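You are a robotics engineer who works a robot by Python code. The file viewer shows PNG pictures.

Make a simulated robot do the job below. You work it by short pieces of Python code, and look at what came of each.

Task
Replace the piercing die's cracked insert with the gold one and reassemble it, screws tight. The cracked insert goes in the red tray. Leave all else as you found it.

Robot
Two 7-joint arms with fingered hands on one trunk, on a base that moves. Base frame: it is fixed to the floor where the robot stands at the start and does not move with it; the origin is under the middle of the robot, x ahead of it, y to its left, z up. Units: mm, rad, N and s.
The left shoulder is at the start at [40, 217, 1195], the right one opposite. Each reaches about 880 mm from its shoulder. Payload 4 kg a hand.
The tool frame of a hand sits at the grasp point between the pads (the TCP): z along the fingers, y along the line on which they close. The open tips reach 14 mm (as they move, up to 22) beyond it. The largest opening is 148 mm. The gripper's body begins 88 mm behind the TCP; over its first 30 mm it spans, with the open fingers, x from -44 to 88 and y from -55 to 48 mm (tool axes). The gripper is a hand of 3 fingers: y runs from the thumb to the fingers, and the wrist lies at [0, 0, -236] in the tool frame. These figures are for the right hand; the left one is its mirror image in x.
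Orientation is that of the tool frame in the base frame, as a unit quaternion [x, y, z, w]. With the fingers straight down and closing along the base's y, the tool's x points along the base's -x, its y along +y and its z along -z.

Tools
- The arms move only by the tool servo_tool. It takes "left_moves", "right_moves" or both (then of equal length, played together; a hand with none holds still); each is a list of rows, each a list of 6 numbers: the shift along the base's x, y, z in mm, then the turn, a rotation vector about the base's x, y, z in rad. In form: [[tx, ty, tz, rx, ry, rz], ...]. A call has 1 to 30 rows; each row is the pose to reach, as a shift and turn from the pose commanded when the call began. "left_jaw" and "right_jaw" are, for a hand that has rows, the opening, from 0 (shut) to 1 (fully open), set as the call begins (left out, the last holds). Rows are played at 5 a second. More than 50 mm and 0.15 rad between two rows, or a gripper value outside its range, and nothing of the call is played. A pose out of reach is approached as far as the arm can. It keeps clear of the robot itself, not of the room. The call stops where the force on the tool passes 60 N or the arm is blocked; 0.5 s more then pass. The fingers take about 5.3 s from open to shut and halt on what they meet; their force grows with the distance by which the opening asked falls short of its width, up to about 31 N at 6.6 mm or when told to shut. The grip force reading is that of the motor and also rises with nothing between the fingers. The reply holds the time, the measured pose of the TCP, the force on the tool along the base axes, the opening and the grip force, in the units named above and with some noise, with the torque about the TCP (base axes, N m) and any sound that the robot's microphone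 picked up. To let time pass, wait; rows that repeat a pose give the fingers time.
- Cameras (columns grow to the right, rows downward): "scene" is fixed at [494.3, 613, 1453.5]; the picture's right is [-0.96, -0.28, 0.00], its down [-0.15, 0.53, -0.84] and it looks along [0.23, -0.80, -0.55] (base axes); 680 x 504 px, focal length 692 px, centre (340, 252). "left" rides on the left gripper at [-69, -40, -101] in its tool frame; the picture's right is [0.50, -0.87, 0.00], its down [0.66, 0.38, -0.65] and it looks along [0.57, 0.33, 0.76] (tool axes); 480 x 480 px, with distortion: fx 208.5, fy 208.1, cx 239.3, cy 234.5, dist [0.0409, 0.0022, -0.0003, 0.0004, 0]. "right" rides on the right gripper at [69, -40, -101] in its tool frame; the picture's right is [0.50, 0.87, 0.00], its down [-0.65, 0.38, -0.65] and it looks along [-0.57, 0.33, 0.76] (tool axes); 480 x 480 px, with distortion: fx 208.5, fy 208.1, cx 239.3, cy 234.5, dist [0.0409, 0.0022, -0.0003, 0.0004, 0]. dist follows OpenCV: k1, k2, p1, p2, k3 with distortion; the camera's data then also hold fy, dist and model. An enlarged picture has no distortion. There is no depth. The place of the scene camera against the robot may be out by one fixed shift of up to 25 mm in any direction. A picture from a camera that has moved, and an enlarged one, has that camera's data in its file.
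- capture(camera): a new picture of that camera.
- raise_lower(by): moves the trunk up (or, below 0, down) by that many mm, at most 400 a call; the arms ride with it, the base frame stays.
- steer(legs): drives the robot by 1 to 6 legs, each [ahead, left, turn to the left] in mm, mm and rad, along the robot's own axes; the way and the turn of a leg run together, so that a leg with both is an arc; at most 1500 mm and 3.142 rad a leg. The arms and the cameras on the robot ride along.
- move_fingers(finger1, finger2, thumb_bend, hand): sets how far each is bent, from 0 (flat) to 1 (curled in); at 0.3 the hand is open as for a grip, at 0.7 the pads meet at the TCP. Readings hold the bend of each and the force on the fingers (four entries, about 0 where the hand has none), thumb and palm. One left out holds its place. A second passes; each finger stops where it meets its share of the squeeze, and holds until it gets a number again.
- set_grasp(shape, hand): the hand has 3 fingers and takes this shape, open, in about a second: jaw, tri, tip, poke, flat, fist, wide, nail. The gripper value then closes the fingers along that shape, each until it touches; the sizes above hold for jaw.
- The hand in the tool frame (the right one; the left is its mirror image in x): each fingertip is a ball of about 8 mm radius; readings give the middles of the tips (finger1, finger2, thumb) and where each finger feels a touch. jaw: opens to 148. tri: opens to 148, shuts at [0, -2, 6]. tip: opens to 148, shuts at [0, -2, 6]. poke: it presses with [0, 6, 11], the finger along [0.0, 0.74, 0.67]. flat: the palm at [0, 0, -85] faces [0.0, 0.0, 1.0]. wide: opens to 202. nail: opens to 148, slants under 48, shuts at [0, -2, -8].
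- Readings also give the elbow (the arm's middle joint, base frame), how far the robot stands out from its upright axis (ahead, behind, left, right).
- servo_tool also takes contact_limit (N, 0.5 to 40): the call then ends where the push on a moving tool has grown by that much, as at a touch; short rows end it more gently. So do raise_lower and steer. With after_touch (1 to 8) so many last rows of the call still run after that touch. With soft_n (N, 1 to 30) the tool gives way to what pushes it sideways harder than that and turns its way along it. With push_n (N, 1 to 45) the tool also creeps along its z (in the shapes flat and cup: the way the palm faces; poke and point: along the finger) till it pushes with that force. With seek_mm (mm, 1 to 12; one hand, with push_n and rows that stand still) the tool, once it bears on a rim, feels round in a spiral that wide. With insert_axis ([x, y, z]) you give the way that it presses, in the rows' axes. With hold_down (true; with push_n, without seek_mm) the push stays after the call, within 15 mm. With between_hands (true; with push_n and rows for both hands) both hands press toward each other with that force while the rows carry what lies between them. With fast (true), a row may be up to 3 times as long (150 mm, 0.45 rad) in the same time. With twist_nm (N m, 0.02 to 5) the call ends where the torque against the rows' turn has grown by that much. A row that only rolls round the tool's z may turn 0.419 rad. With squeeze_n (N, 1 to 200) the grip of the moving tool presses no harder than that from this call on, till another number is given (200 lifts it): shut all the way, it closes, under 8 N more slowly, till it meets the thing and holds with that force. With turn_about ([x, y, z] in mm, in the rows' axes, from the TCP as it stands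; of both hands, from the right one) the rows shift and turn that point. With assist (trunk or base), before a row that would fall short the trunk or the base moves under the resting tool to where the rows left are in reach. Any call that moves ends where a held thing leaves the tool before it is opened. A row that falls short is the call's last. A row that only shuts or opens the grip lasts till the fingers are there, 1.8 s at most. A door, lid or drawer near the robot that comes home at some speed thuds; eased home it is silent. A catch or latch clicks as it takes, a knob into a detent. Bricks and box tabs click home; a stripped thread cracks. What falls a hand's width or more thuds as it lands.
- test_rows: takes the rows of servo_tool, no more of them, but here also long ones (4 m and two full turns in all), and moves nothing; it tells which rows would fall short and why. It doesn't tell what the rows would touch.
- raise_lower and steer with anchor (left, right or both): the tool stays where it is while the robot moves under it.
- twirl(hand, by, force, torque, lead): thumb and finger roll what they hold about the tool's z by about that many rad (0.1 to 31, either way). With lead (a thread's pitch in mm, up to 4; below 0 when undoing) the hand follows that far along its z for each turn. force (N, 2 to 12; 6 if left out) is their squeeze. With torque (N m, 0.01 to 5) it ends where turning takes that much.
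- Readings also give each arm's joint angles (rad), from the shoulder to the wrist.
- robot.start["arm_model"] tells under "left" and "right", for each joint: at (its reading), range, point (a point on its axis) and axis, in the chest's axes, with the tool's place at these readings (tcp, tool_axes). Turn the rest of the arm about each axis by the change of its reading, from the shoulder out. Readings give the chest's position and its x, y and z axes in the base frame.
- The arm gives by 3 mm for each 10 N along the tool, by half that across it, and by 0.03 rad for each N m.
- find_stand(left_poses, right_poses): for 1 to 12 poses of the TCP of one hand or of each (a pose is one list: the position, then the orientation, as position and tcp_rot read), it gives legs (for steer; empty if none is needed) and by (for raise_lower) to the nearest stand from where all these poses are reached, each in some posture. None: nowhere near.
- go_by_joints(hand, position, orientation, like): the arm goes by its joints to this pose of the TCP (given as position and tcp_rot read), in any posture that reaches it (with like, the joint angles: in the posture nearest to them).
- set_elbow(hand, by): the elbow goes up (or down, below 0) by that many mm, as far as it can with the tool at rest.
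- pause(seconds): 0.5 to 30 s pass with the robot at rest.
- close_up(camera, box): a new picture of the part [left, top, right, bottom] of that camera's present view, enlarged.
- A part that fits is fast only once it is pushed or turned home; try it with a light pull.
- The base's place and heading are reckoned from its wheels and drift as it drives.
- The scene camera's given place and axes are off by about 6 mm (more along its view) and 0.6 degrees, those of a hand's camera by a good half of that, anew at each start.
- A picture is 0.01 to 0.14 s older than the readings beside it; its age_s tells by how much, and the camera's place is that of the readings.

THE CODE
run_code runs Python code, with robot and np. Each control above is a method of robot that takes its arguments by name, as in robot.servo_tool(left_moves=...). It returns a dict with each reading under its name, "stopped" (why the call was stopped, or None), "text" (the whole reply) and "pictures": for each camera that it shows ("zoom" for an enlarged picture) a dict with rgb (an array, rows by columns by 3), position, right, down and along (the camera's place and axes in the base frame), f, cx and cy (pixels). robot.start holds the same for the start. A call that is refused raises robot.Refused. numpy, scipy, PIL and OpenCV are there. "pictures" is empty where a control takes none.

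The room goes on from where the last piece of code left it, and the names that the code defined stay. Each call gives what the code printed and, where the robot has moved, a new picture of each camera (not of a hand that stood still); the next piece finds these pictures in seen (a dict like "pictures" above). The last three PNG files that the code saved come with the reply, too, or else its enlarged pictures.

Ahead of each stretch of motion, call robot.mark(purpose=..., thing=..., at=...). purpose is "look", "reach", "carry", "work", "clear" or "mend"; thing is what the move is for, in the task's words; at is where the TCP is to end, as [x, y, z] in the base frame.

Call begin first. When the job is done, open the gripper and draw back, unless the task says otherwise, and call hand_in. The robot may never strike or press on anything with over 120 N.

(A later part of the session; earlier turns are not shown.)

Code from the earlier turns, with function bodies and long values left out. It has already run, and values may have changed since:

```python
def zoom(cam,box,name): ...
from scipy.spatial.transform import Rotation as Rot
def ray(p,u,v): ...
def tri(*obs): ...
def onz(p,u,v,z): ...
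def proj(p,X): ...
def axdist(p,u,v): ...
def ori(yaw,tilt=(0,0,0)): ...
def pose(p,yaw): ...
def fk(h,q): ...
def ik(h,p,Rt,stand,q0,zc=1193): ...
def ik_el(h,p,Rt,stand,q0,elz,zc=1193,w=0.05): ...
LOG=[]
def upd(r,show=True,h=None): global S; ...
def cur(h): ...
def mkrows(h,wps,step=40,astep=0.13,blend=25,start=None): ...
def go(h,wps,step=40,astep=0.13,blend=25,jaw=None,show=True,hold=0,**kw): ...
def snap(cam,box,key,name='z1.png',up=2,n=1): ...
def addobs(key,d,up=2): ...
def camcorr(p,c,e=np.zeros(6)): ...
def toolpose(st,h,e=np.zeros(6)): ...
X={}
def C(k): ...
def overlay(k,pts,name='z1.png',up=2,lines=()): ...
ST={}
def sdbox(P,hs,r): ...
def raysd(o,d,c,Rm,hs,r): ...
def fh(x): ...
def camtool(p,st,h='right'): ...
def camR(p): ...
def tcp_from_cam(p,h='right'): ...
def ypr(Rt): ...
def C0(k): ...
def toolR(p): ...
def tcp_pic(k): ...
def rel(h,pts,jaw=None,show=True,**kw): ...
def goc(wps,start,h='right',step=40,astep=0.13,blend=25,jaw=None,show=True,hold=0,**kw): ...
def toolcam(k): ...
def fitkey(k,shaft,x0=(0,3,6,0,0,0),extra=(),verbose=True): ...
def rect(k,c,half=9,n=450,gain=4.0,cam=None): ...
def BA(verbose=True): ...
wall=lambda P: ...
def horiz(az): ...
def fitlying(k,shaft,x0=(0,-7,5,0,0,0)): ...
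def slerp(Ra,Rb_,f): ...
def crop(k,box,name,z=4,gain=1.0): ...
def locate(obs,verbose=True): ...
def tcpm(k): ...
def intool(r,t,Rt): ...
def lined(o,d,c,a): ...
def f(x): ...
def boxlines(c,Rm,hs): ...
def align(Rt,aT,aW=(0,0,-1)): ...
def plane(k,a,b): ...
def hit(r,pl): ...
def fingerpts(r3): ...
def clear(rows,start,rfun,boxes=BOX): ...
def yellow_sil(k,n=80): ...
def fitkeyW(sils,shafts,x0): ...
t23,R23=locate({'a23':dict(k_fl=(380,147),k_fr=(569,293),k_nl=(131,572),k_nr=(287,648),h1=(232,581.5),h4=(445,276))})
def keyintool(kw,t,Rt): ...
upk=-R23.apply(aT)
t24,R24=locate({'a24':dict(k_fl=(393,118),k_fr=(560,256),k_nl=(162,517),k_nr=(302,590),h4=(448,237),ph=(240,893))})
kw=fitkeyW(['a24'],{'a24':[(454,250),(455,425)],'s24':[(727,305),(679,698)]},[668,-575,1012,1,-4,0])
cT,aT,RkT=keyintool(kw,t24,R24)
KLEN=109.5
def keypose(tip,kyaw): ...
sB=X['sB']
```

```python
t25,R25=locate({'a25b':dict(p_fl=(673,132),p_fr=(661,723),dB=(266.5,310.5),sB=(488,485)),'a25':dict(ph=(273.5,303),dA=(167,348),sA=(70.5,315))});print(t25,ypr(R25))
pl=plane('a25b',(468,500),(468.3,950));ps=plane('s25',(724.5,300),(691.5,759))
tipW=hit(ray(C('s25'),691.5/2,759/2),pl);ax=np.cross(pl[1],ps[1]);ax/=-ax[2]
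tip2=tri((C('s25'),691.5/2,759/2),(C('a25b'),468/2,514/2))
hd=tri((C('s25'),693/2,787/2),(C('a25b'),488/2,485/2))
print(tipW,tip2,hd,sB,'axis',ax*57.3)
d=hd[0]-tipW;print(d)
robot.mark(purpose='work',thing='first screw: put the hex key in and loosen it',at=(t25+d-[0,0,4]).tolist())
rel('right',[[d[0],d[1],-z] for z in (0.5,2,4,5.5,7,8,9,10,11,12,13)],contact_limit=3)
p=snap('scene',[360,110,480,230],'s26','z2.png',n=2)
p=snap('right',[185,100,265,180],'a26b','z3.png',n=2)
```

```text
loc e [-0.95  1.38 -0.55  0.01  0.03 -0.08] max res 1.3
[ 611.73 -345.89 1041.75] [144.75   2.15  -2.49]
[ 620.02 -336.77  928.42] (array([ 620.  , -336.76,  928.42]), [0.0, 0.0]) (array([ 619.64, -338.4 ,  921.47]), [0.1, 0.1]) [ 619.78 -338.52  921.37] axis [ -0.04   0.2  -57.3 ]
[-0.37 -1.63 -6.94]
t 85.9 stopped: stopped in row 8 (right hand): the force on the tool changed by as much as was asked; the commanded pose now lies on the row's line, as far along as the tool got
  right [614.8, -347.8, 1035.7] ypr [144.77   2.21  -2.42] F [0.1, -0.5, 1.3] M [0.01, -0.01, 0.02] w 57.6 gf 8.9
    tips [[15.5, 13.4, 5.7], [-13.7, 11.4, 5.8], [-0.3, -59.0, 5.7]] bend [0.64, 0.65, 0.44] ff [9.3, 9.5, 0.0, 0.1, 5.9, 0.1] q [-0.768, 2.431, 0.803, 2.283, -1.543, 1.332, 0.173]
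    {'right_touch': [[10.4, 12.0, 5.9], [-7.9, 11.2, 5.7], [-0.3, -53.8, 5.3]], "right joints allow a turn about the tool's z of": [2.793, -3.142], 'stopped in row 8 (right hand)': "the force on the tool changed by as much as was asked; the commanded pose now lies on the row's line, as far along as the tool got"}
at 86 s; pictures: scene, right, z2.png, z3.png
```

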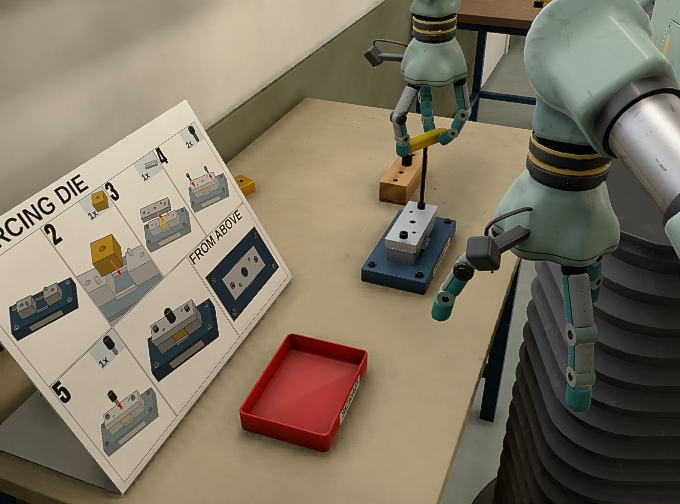

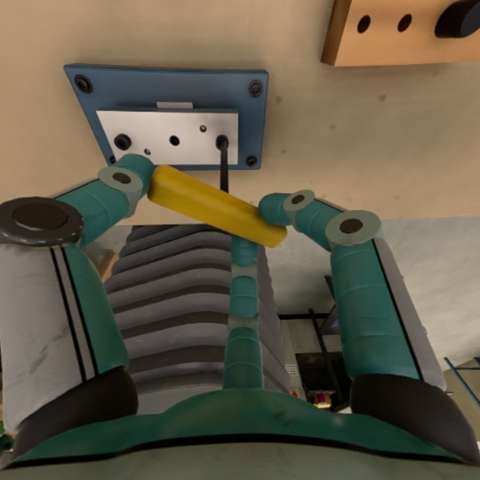

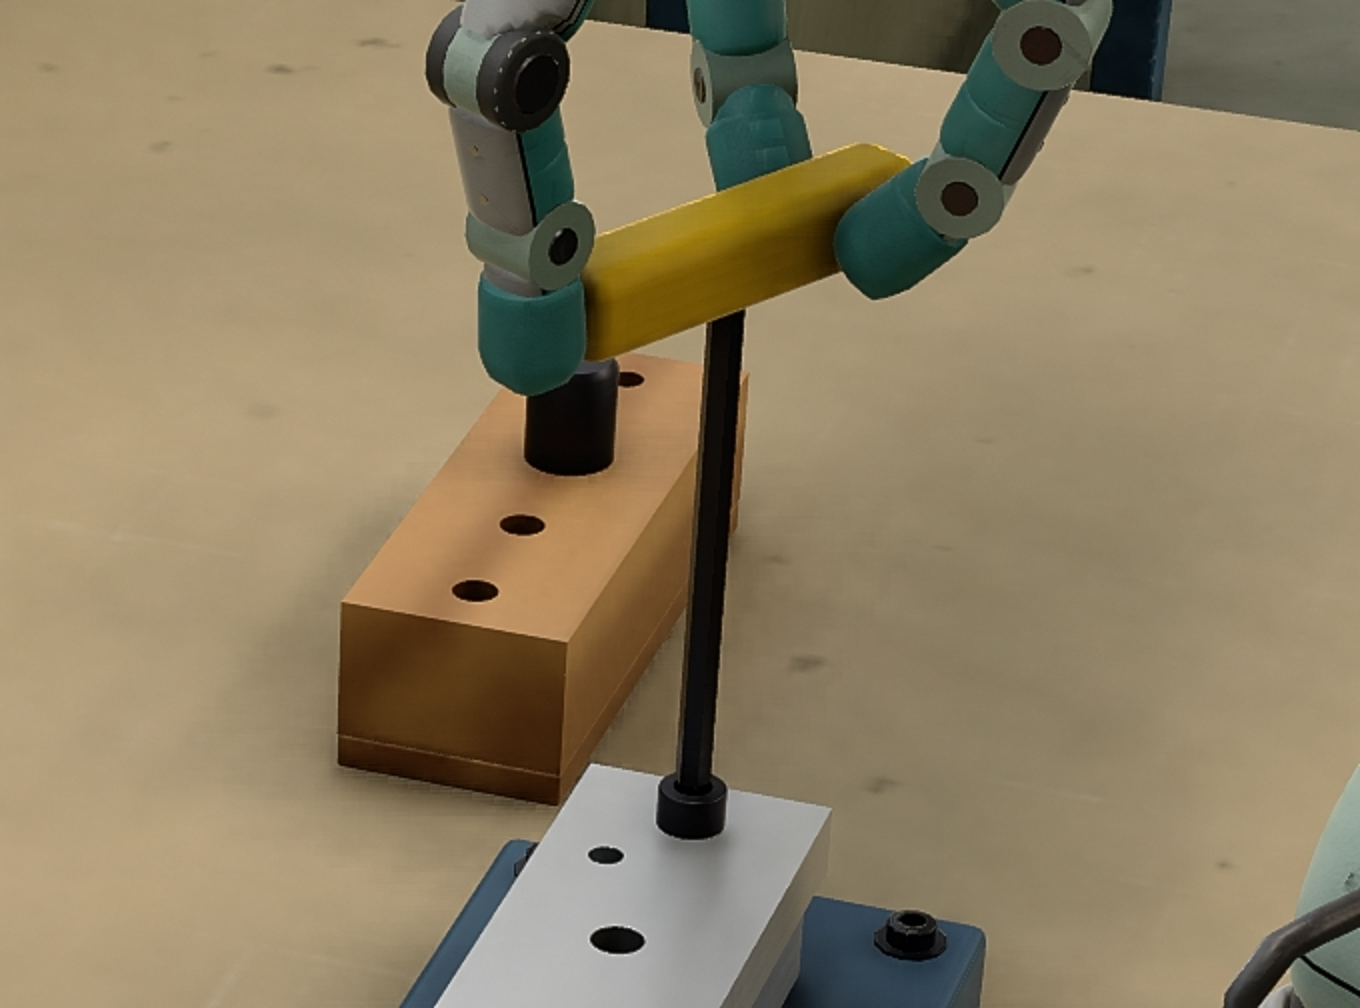

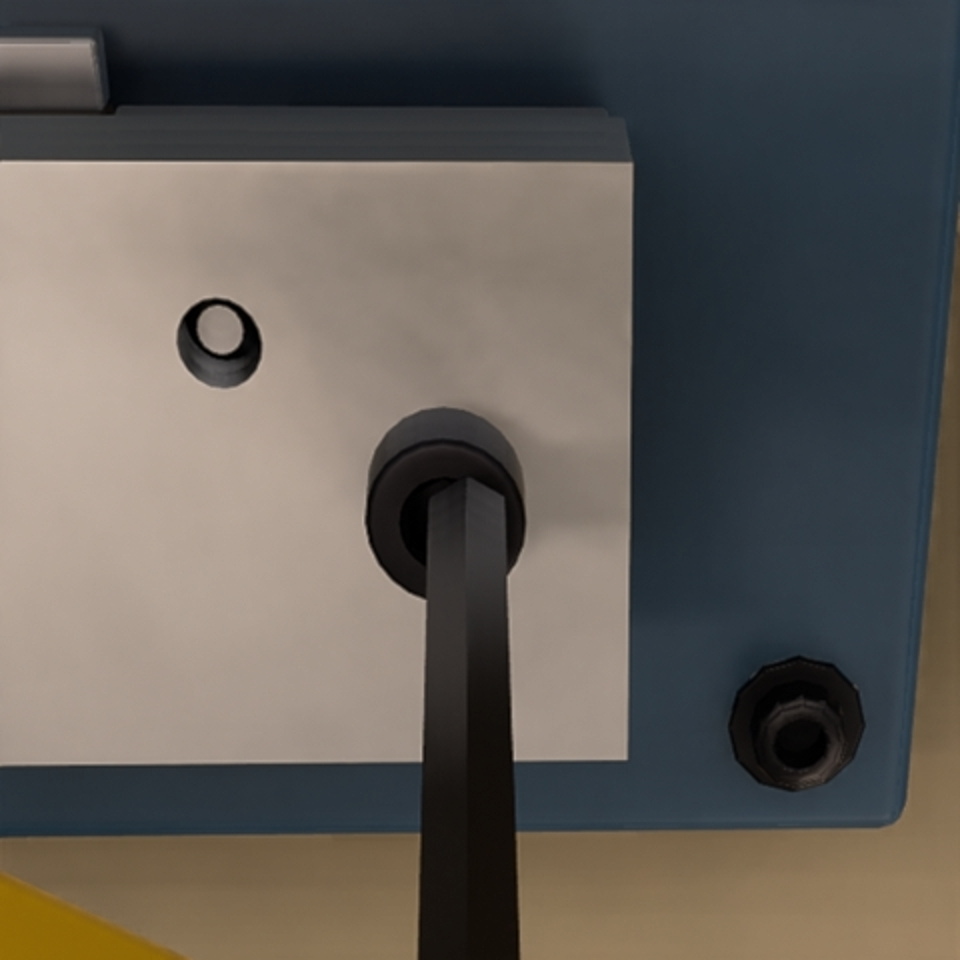

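```python
rel('right',[[0.1,y,0] for y in (.5,1,1.4,1.7,1.7,1.7)],push_n=3)
p=snap('scene',[360,110,480,230],'s27','z2.png',n=2)
p=snap('right',[185,100,265,180],'a27b','z3.png',n=2)
```

```text
t 87.4 stopped: None
  right [613.1, -347.4, 1035.5] ypr [144.88   2.17  -2.68] F [0.2, 0.0, 1.5] M [-0.07, 0.03, 0.02] w 57.6 gf 9.6
    tips [[15.5, 13.4, 5.7], [-13.7, 11.4, 5.8], [0.7, -59.8, 5.6]] bend [0.64, 0.65, 0.44] ff [9.3, 9.3, 0.0, 0.1, 5.3, 0.0] q [-0.771, 2.436, 0.805, 2.281, -1.541, 1.33, 0.178]
    {'left_mean force': [0.25, -0.28, 0.14], 'right_mean force': [-0.33, -0.75, 2.79], 'right_touch': [[9.3, 12.4, 5.2], [-8.6, 10.8, 5.9], [-0.2, -53.9, 6.2]], "right joints allow a turn about the tool's z of": [2.793, -3.142]}
at 87 s; pictures: scene, z2.png, z3.png
```

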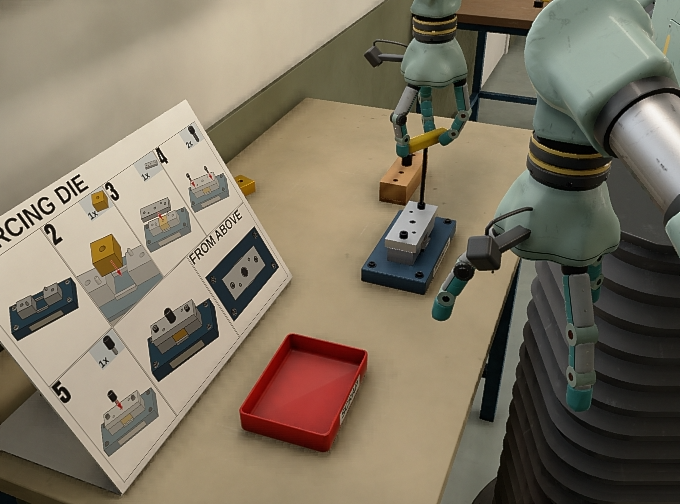

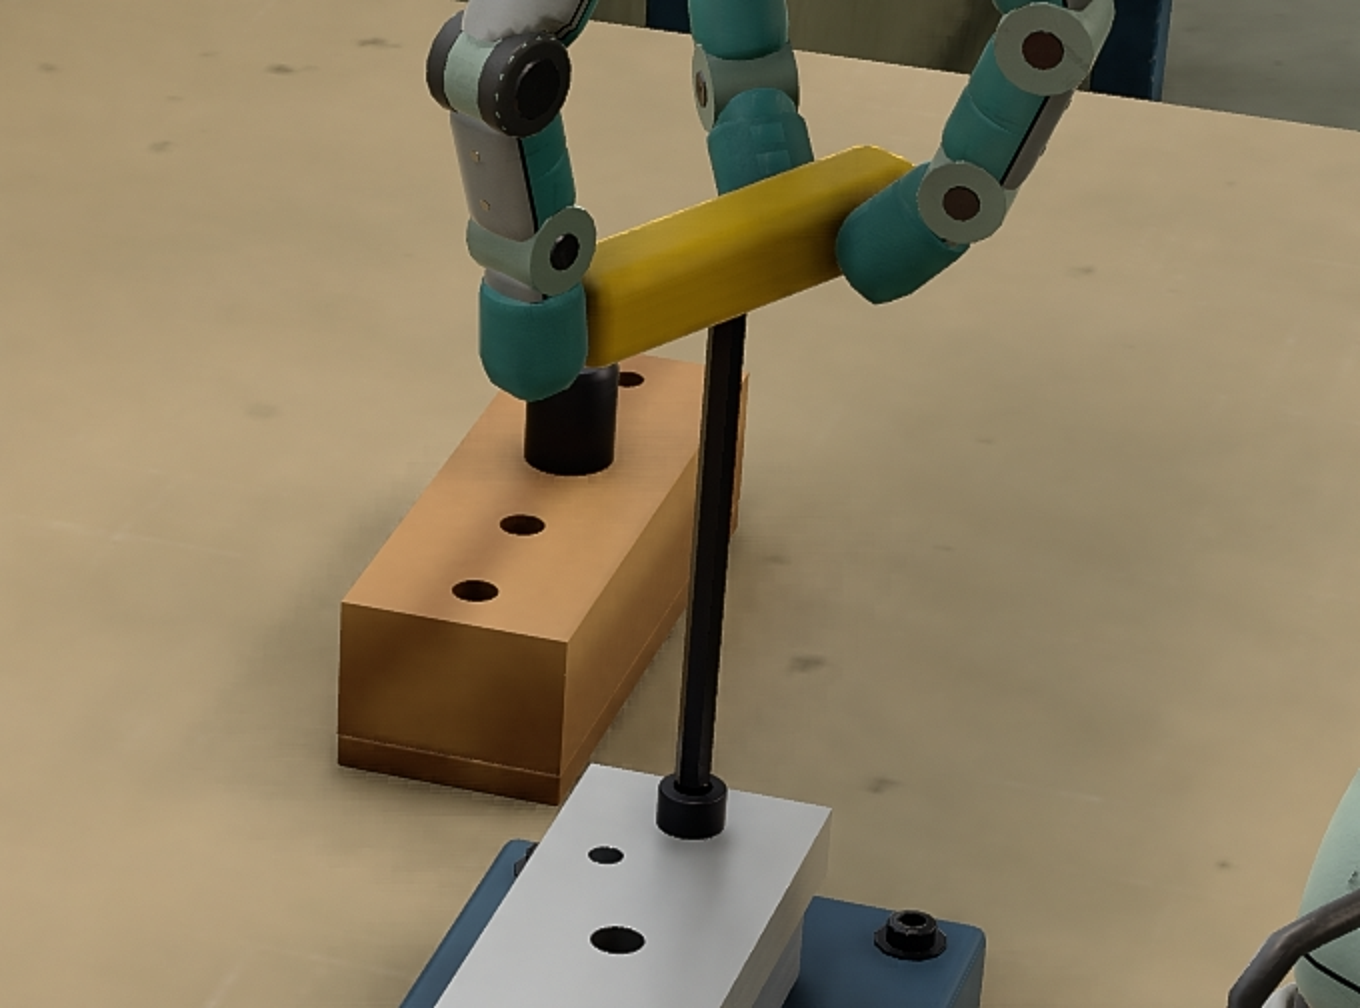

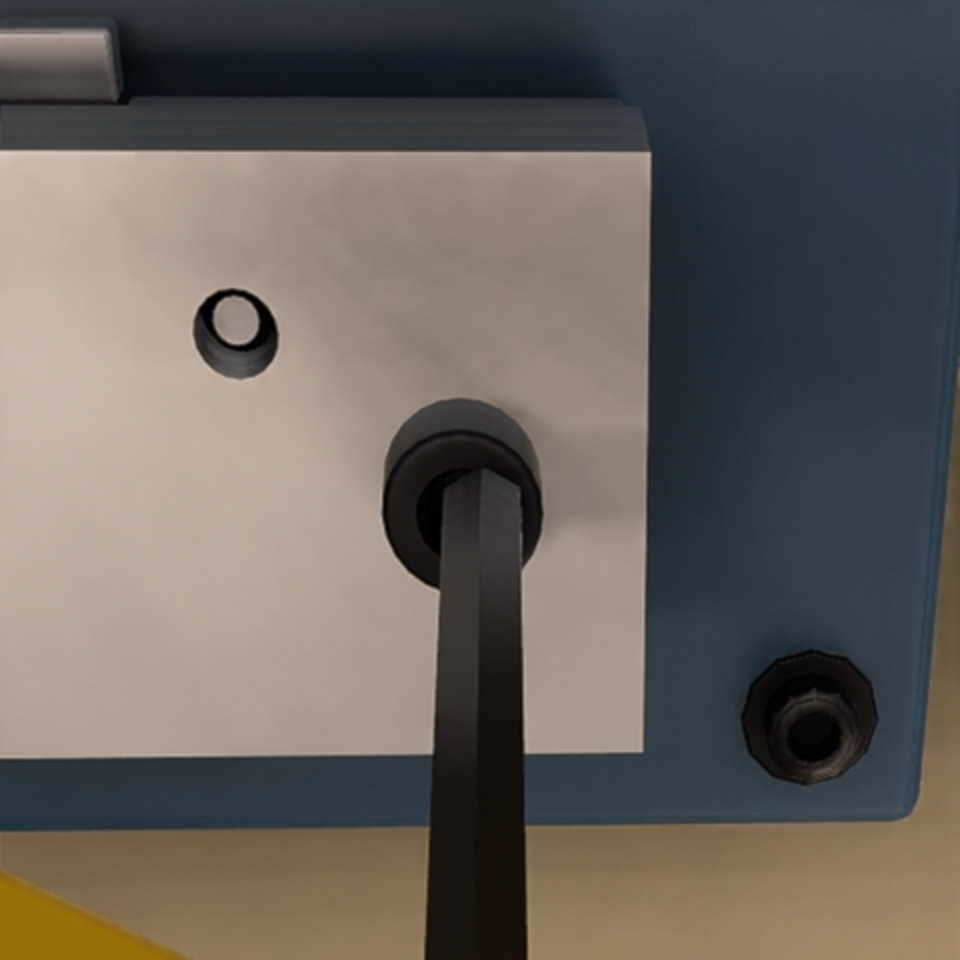

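```python
rel('right',[[0,0.2,1.0],[0,0.3,1.8]])
p=snap('scene',[385,170,465,230],'s28','z2.png',n=2)
p=snap('right',[185,100,265,180],'a28b','z3.png',n=2)
```

```text
t 88.2 stopped: None
  right [613.7, -345.7, 1036.2] ypr [144.88   2.21  -2.43] F [0.9, -0.8, -0.7] M [0.0, 0.0, 0.0] w 58.0 gf 9.1
    tips [[16.1, 12.2, 6.5], [-12.8, 10.8, 5.6], [0.7, -59.8, 5.6]] bend [0.64, 0.65, 0.44] ff [9.3, 9.4, 0.0, 0.0, 5.5, 0.1] q [-0.77, 2.438, 0.806, 2.281, -1.538, 1.33, 0.178]
    {'right_touch': [[10.4, 12.2, 6.0], [-7.2, 11.0, 6.3], [-0.3, -53.7, 5.5]], "right joints allow a turn about the tool's z of": [2.793, -3.142]}
at 88 s; pictures: scene, z2.png, z3.png
```

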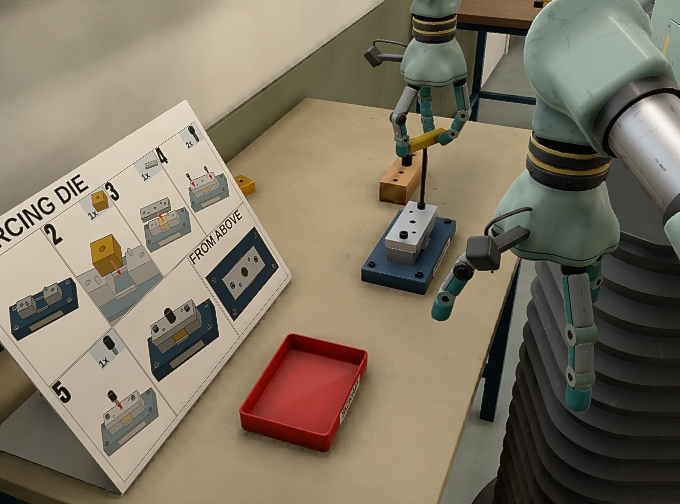

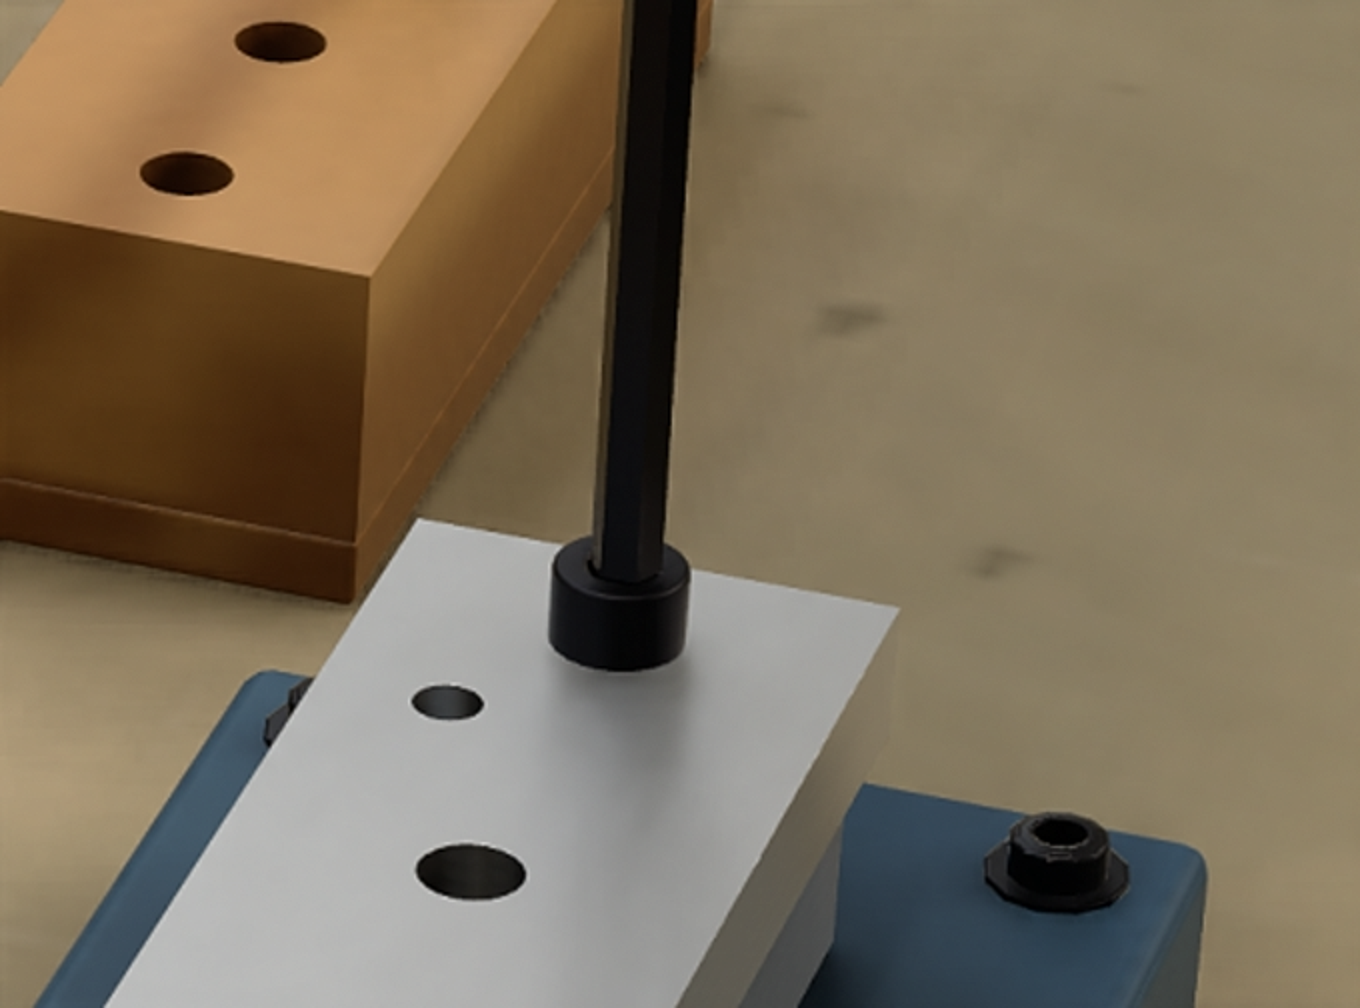

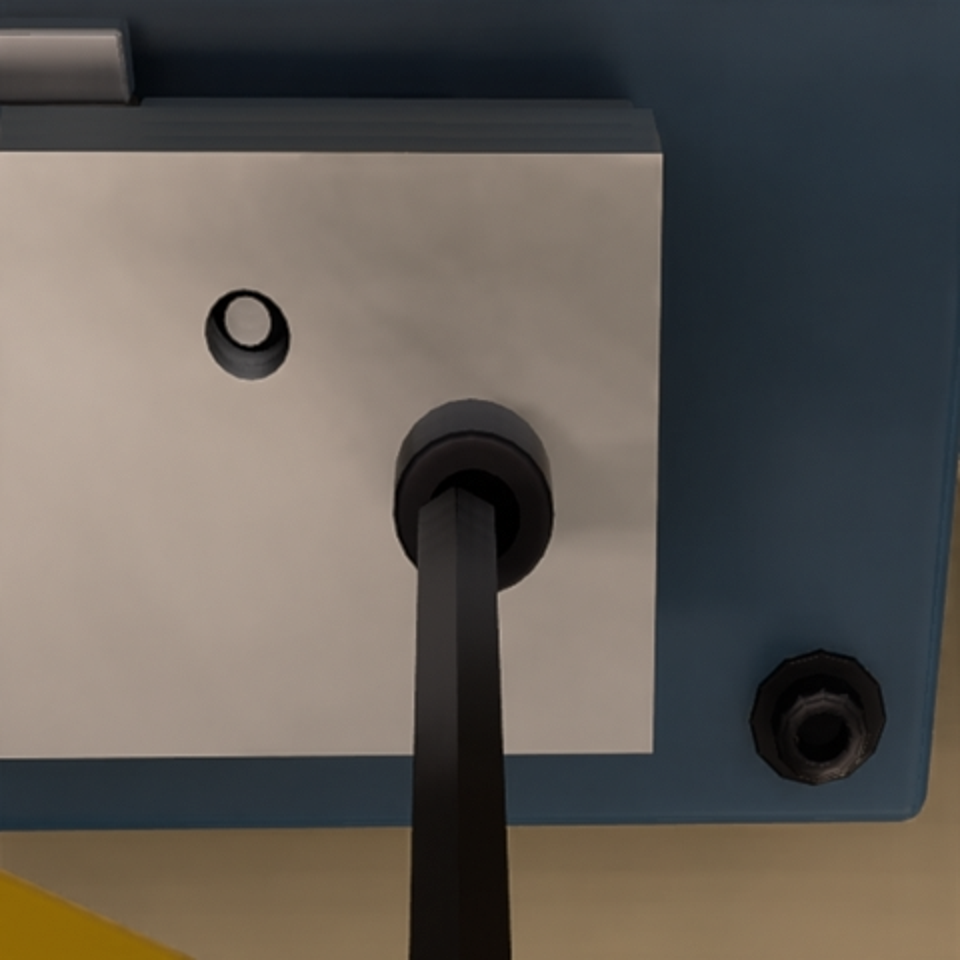

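```python
def tipoff(ka,ks,ta,ha,ts,hs,name):
    # offset from the tip to the target, from the pixel differences in both cameras
    J=np.vstack([np.array([proj(C(k),X[name]+e)-proj(C(k),X[name]) for e in np.eye(3)]).T*2 for k in (ka,ks)])
    dd=np.r_[np.array(ha)-ta,np.array(hs)-ts];d,res,_,_=np.linalg.lstsq(J,dd,rcond=None);print('offset',d,'res px',J@d-dd);return d
d=tipoff('a28b','s28',(457,532),(474.5,512),(627.5,565),(622,565),'sB')
rel('right',[[d[0]*.5,d[1]*.4,0],[d[0],d[1]*.8,0]])
p=snap('scene',[385,170,465,230],'s29','z2.png',n=2)
p=snap('right',[185,100,265,180],'a29b','z3.png',n=2)
```

```text
offset [ 0.92 -1.62 -1.08] res px [ 0.65  1.38 -1.85  0.53]
t 89.0 stopped: None
  right [613.7, -347.5, 1035.4] ypr [144.88   2.21  -2.43] F [0.2, 0.3, -1.3] M [0.0, -0.03, 0.03] w 58.0 gf 9.6
    tips [[16.1, 12.2, 6.5], [-12.8, 10.8, 5.6], [0.7, -59.8, 5.6]] bend [0.64, 0.65, 0.44] ff [9.2, 9.3, 0.0, 0.1, 5.5, 0.0] q [-0.768, 2.435, 0.803, 2.279, -1.539, 1.332, 0.171]
    {'right_touch': [[9.9, 12.3, 5.9], [-8.3, 10.4, 5.9], [0.2, -54.5, 6.2]], "right joints allow a turn about the tool's z of": [2.793, -3.142]}
at 89 s; pictures: scene, z2.png, z3.png
```

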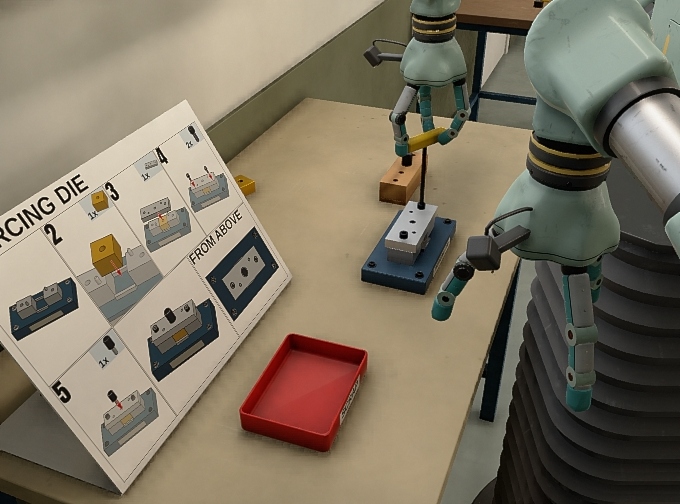

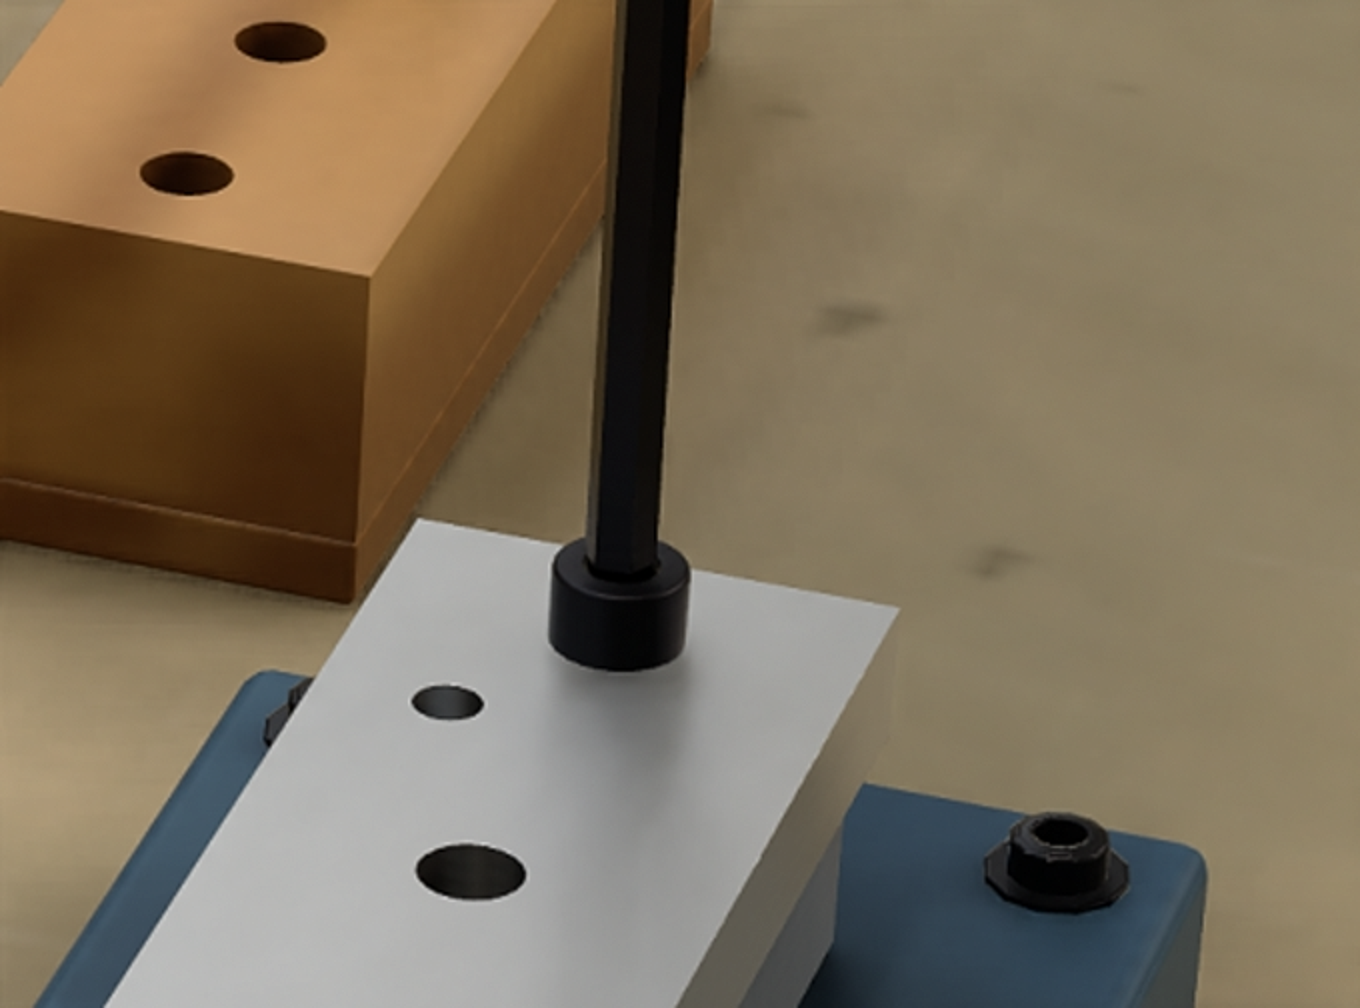

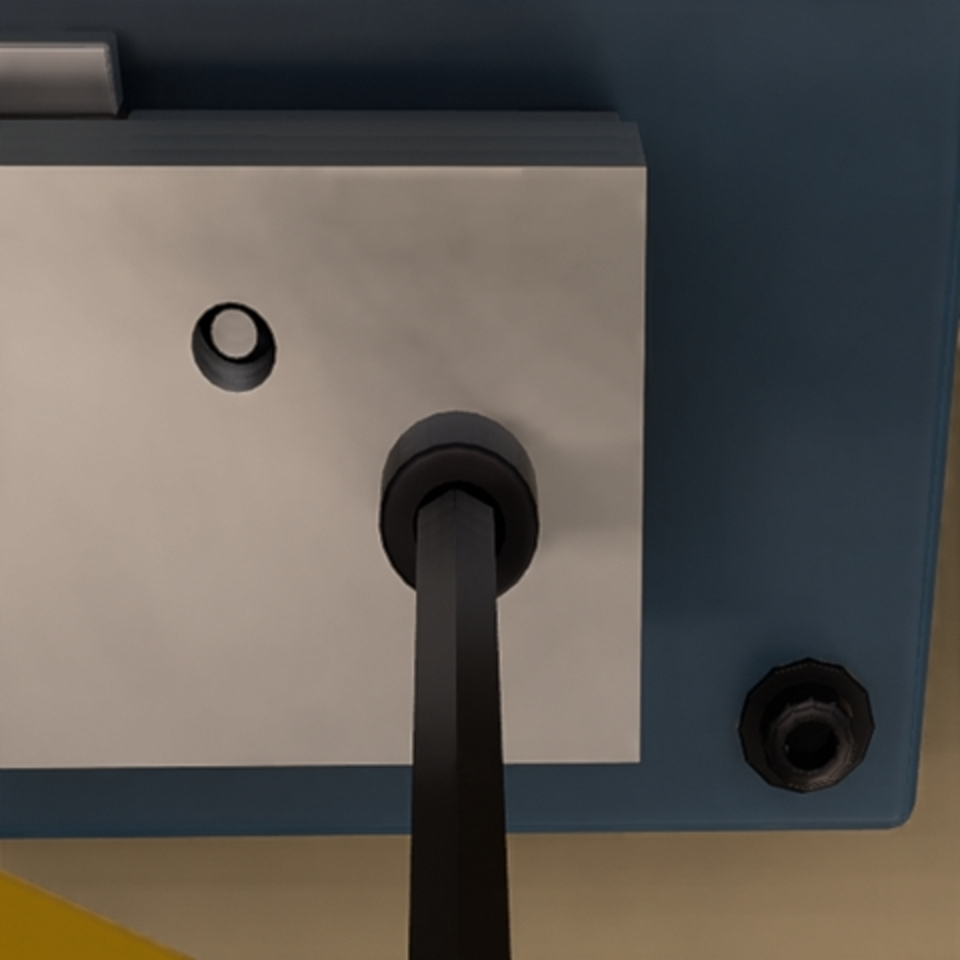

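```python
rel('right',[[0.1,-0.15,-z] for z in (.7,1.5,2.5,3.5,4.5,5.5,6.5,7.5,8.5)],contact_limit=3.5)
p=snap('scene',[360,110,480,230],'s30','z2.png',n=2)
p=snap('right',[185,100,265,180],'a30b','z3.png',n=2)
```

```text
t 91.6 stopped: stopped in row 9 (right hand): the force on the tool changed by as much as was asked; the commanded pose now lies on the row's line, as far along as the tool got
  right [614.4, -348.1, 1030.2] ypr [144.88   2.21  -2.43] F [0.0, 0.0, 1.1] M [0.02, -0.01, 0.0] w 57.9 gf 9.0
    tips [[16.1, 12.2, 6.5], [-12.8, 10.8, 5.6], [0.7, -59.8, 5.6]] bend [0.64, 0.65, 0.44] ff [9.4, 9.5, 0.0, 0.0, 5.6, 0.1] q [-0.778, 2.435, 0.794, 2.285, -1.552, 1.318, 0.183]
    {'right_touch': [[9.8, 12.0, 6.4], [-7.9, 11.3, 6.4], [0.3, -54.6, 5.2]], "right joints allow a turn about the tool's z of": [2.793, -3.142], 'stopped in row 9 (right hand)': "the force on the tool changed by as much as was asked; the commanded pose now lies on the row's line, as far along as the tool got"}
at 92 s; pictures: scene, right, z2.png, z3.png
```

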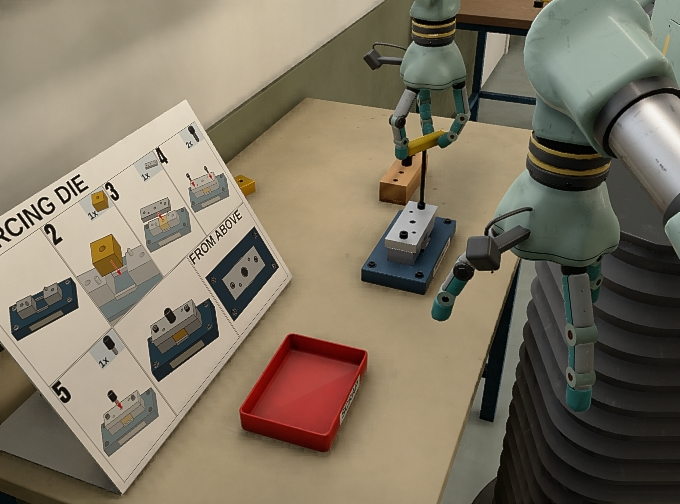

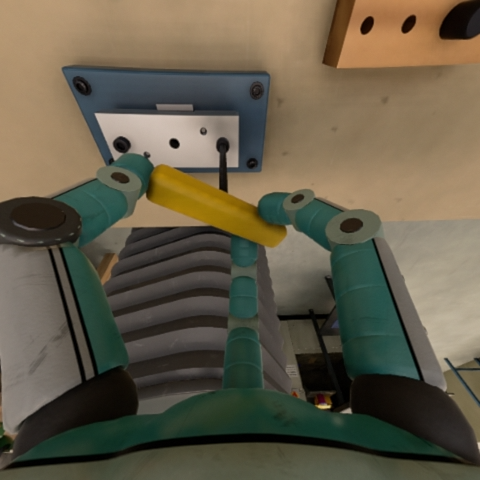

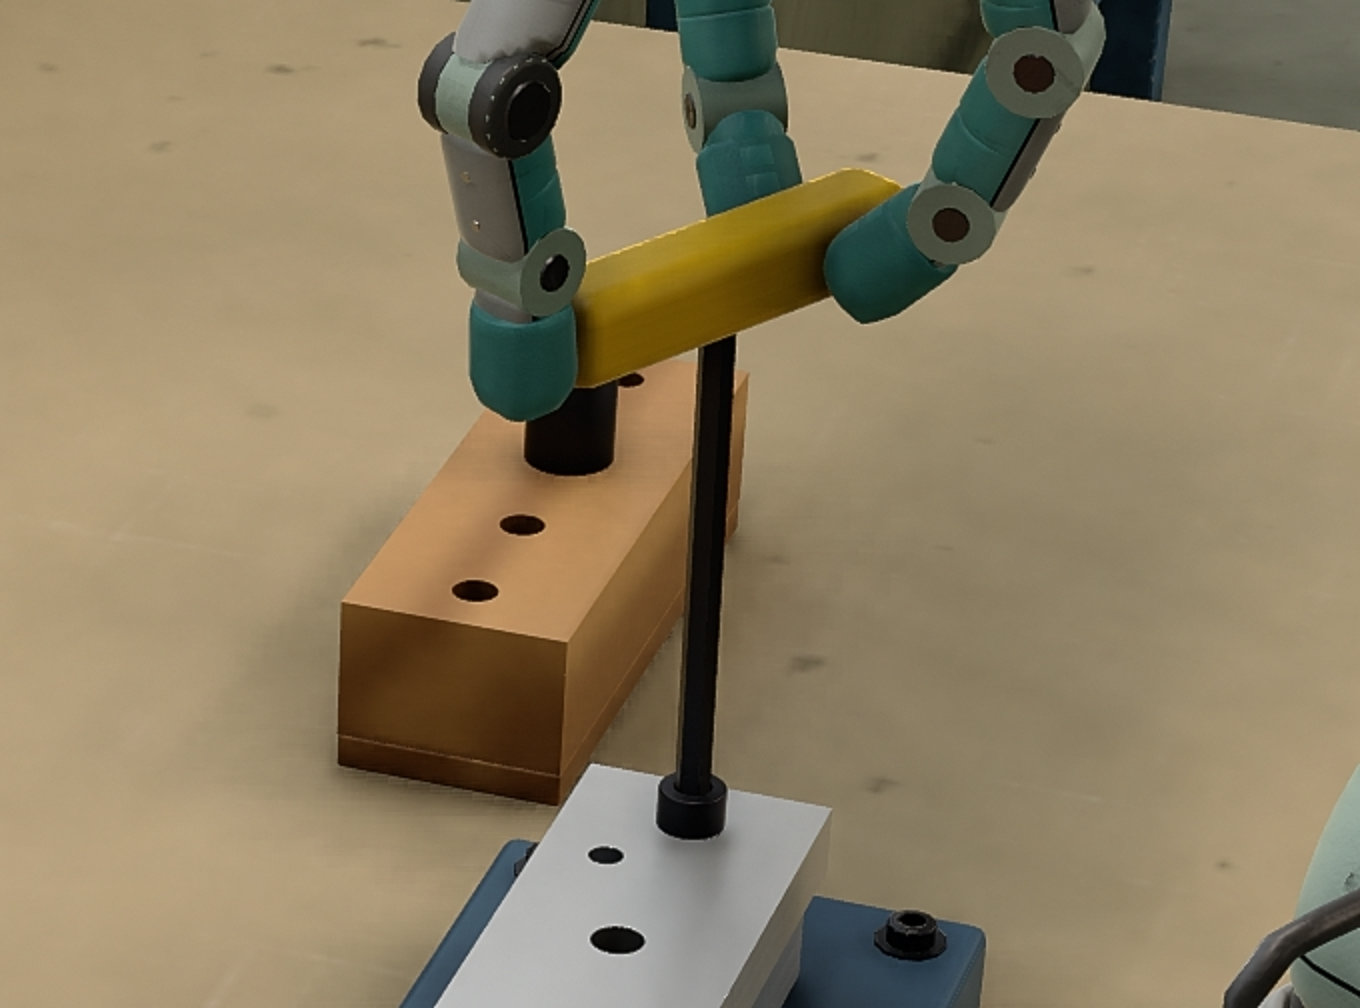

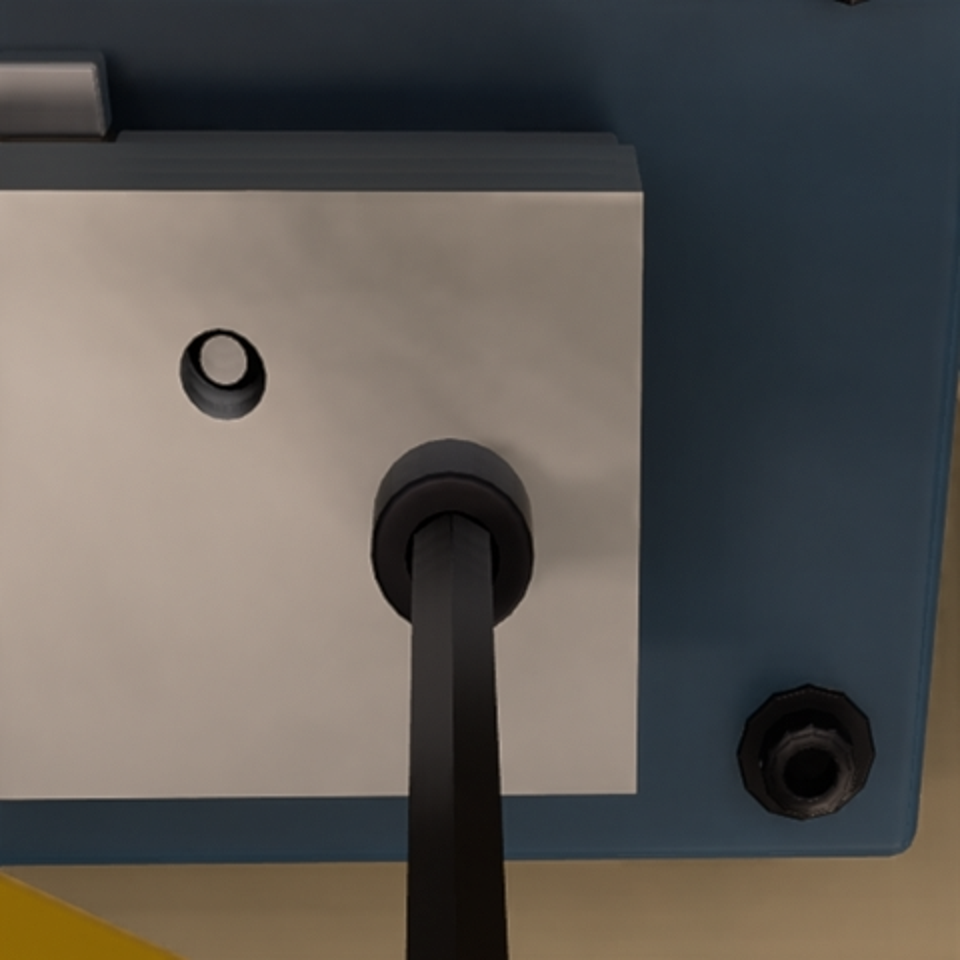

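```python
ST['keyB_in']=LOG[-1]
def turn(angles,pivT,dz=0,**kw):
    _,Rs=cur('right');v=Rs.apply(pivT);n=len(angles)
    rows=[list(v-Rot.from_rotvec([0,0,a]).apply(v)+[0,0,dz*min(1,(i+1)/2)])+[0,0,a] for i,a in enumerate(angles)]
    return rel('right',rows,**kw)
rel('right',[[0,0,-.5],[0,0,-1],[0,0,-1]],jaw=0,squeeze_n=18)
p=snap('right',[110,60,350,300],'a31','z1.png',n=2)
p=snap('scene',[360,110,480,230],'s31','z2.png',n=2)
```

```text
t 92.4 stopped: None
  right [615.3, -347.0, 1029.9] ypr [144.88   2.18  -2.32] F [1.1, 0.4, 2.4] M [0.07, -0.05, -0.01] w 57.5 gf 17.9
    tips [[14.3, 12.4, 5.7], [-12.8, 10.8, 5.6], [-0.2, -57.7, 5.1]] bend [0.64, 0.65, 0.45] ff [17.7, 17.7, 0.0, 0.0, 14.0, 0.1] q [-0.78, 2.435, 0.796, 2.285, -1.553, 1.314, 0.187]
    {'right_touch': [[10.4, 12.2, 5.9], [-7.8, 10.8, 5.5], [0.2, -53.6, 6.5]], "right joints allow a turn about the tool's z of": [2.793, -3.142]}
at 92 s; pictures: scene, z1.png, z2.png
```

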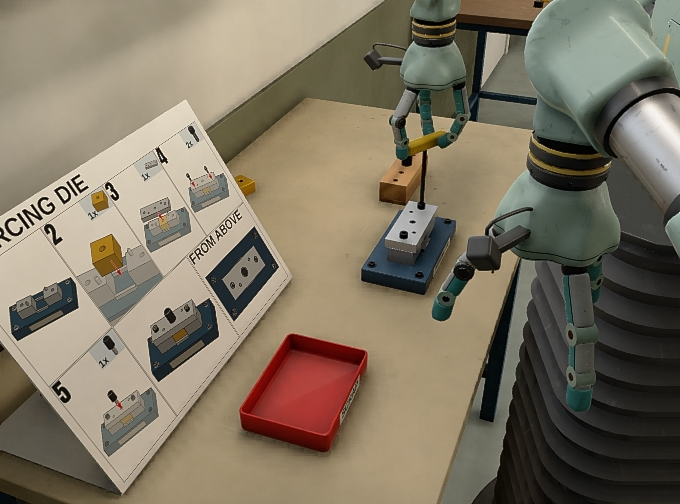

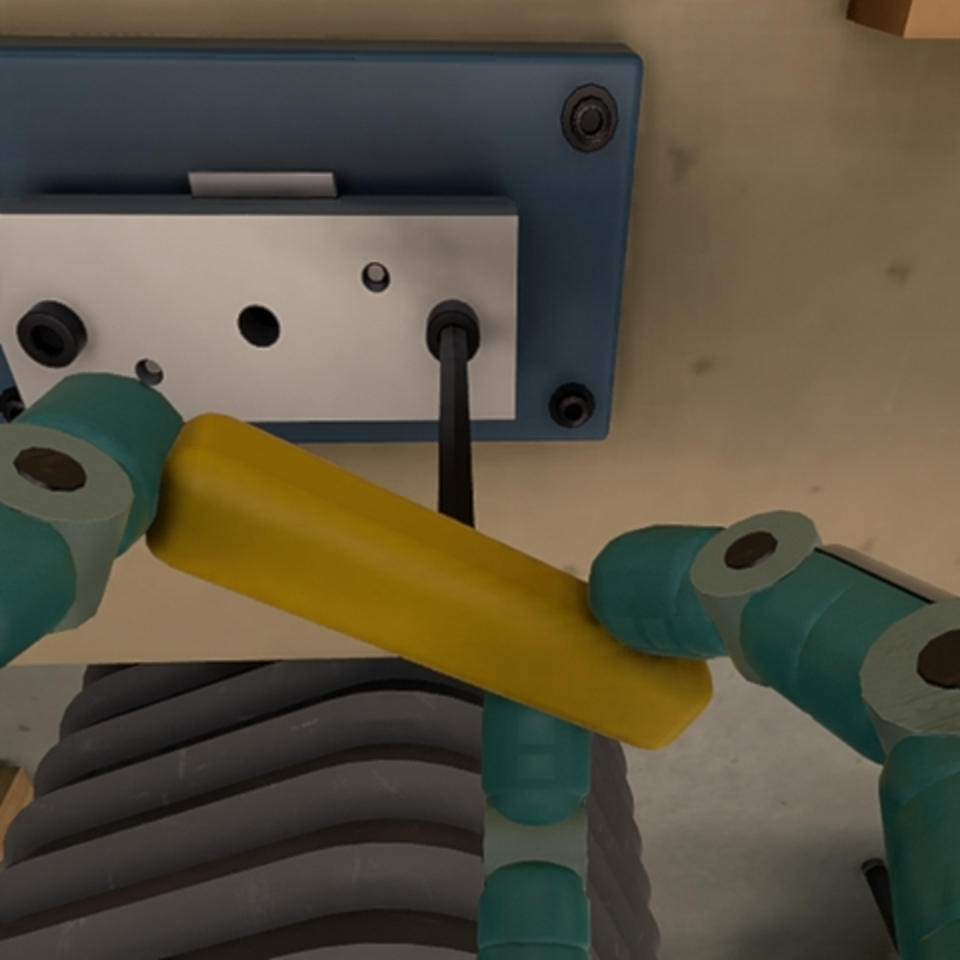

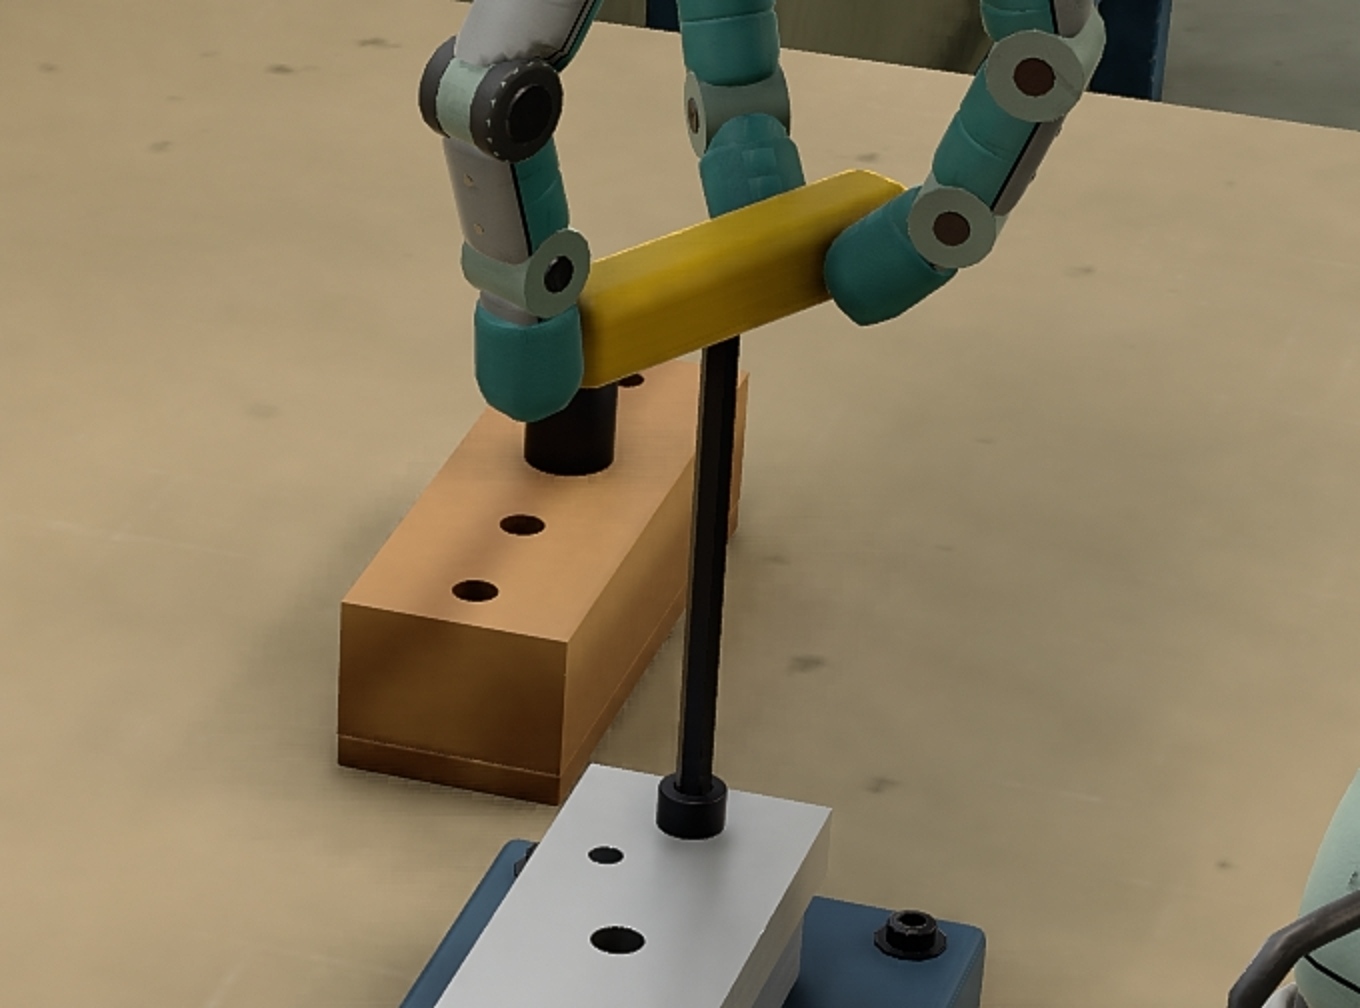

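```python
turn(np.arange(1,8)*0.035,np.array([1,-3,4.]),twist_nm=0.5)
p=snap('right',[110,60,350,300],'a32','z1.png',n=2)
p=snap('scene',[360,110,480,230],'s32','z2.png',n=2)
```

```text
t 94.3 stopped: None
  right [614.0, -347.3, 1030.2] ypr [159.17   1.37  -3.01] F [0.7, 0.4, 3.3] M [0.09, -0.06, 0.01] w 57.7 gf 17.9
    tips [[13.5, 13.1, 5.7], [-13.5, 12.5, 5.7], [-0.2, -57.7, 5.1]] bend [0.64, 0.65, 0.45] ff [18.2, 18.2, 0.0, 0.0, 10.9, 0.0] q [-0.773, 2.449, 0.787, 2.29, -1.56, 1.309, -0.047]
    {'right_touch': [[9.5, 12.9, 6.5], [-8.9, 11.4, 6.1], [-0.2, -53.5, 5.6]], "right joints allow a turn about the tool's z of": [2.967, -2.793]}
at 94 s; pictures: scene, right, z1.png, z2.png
```

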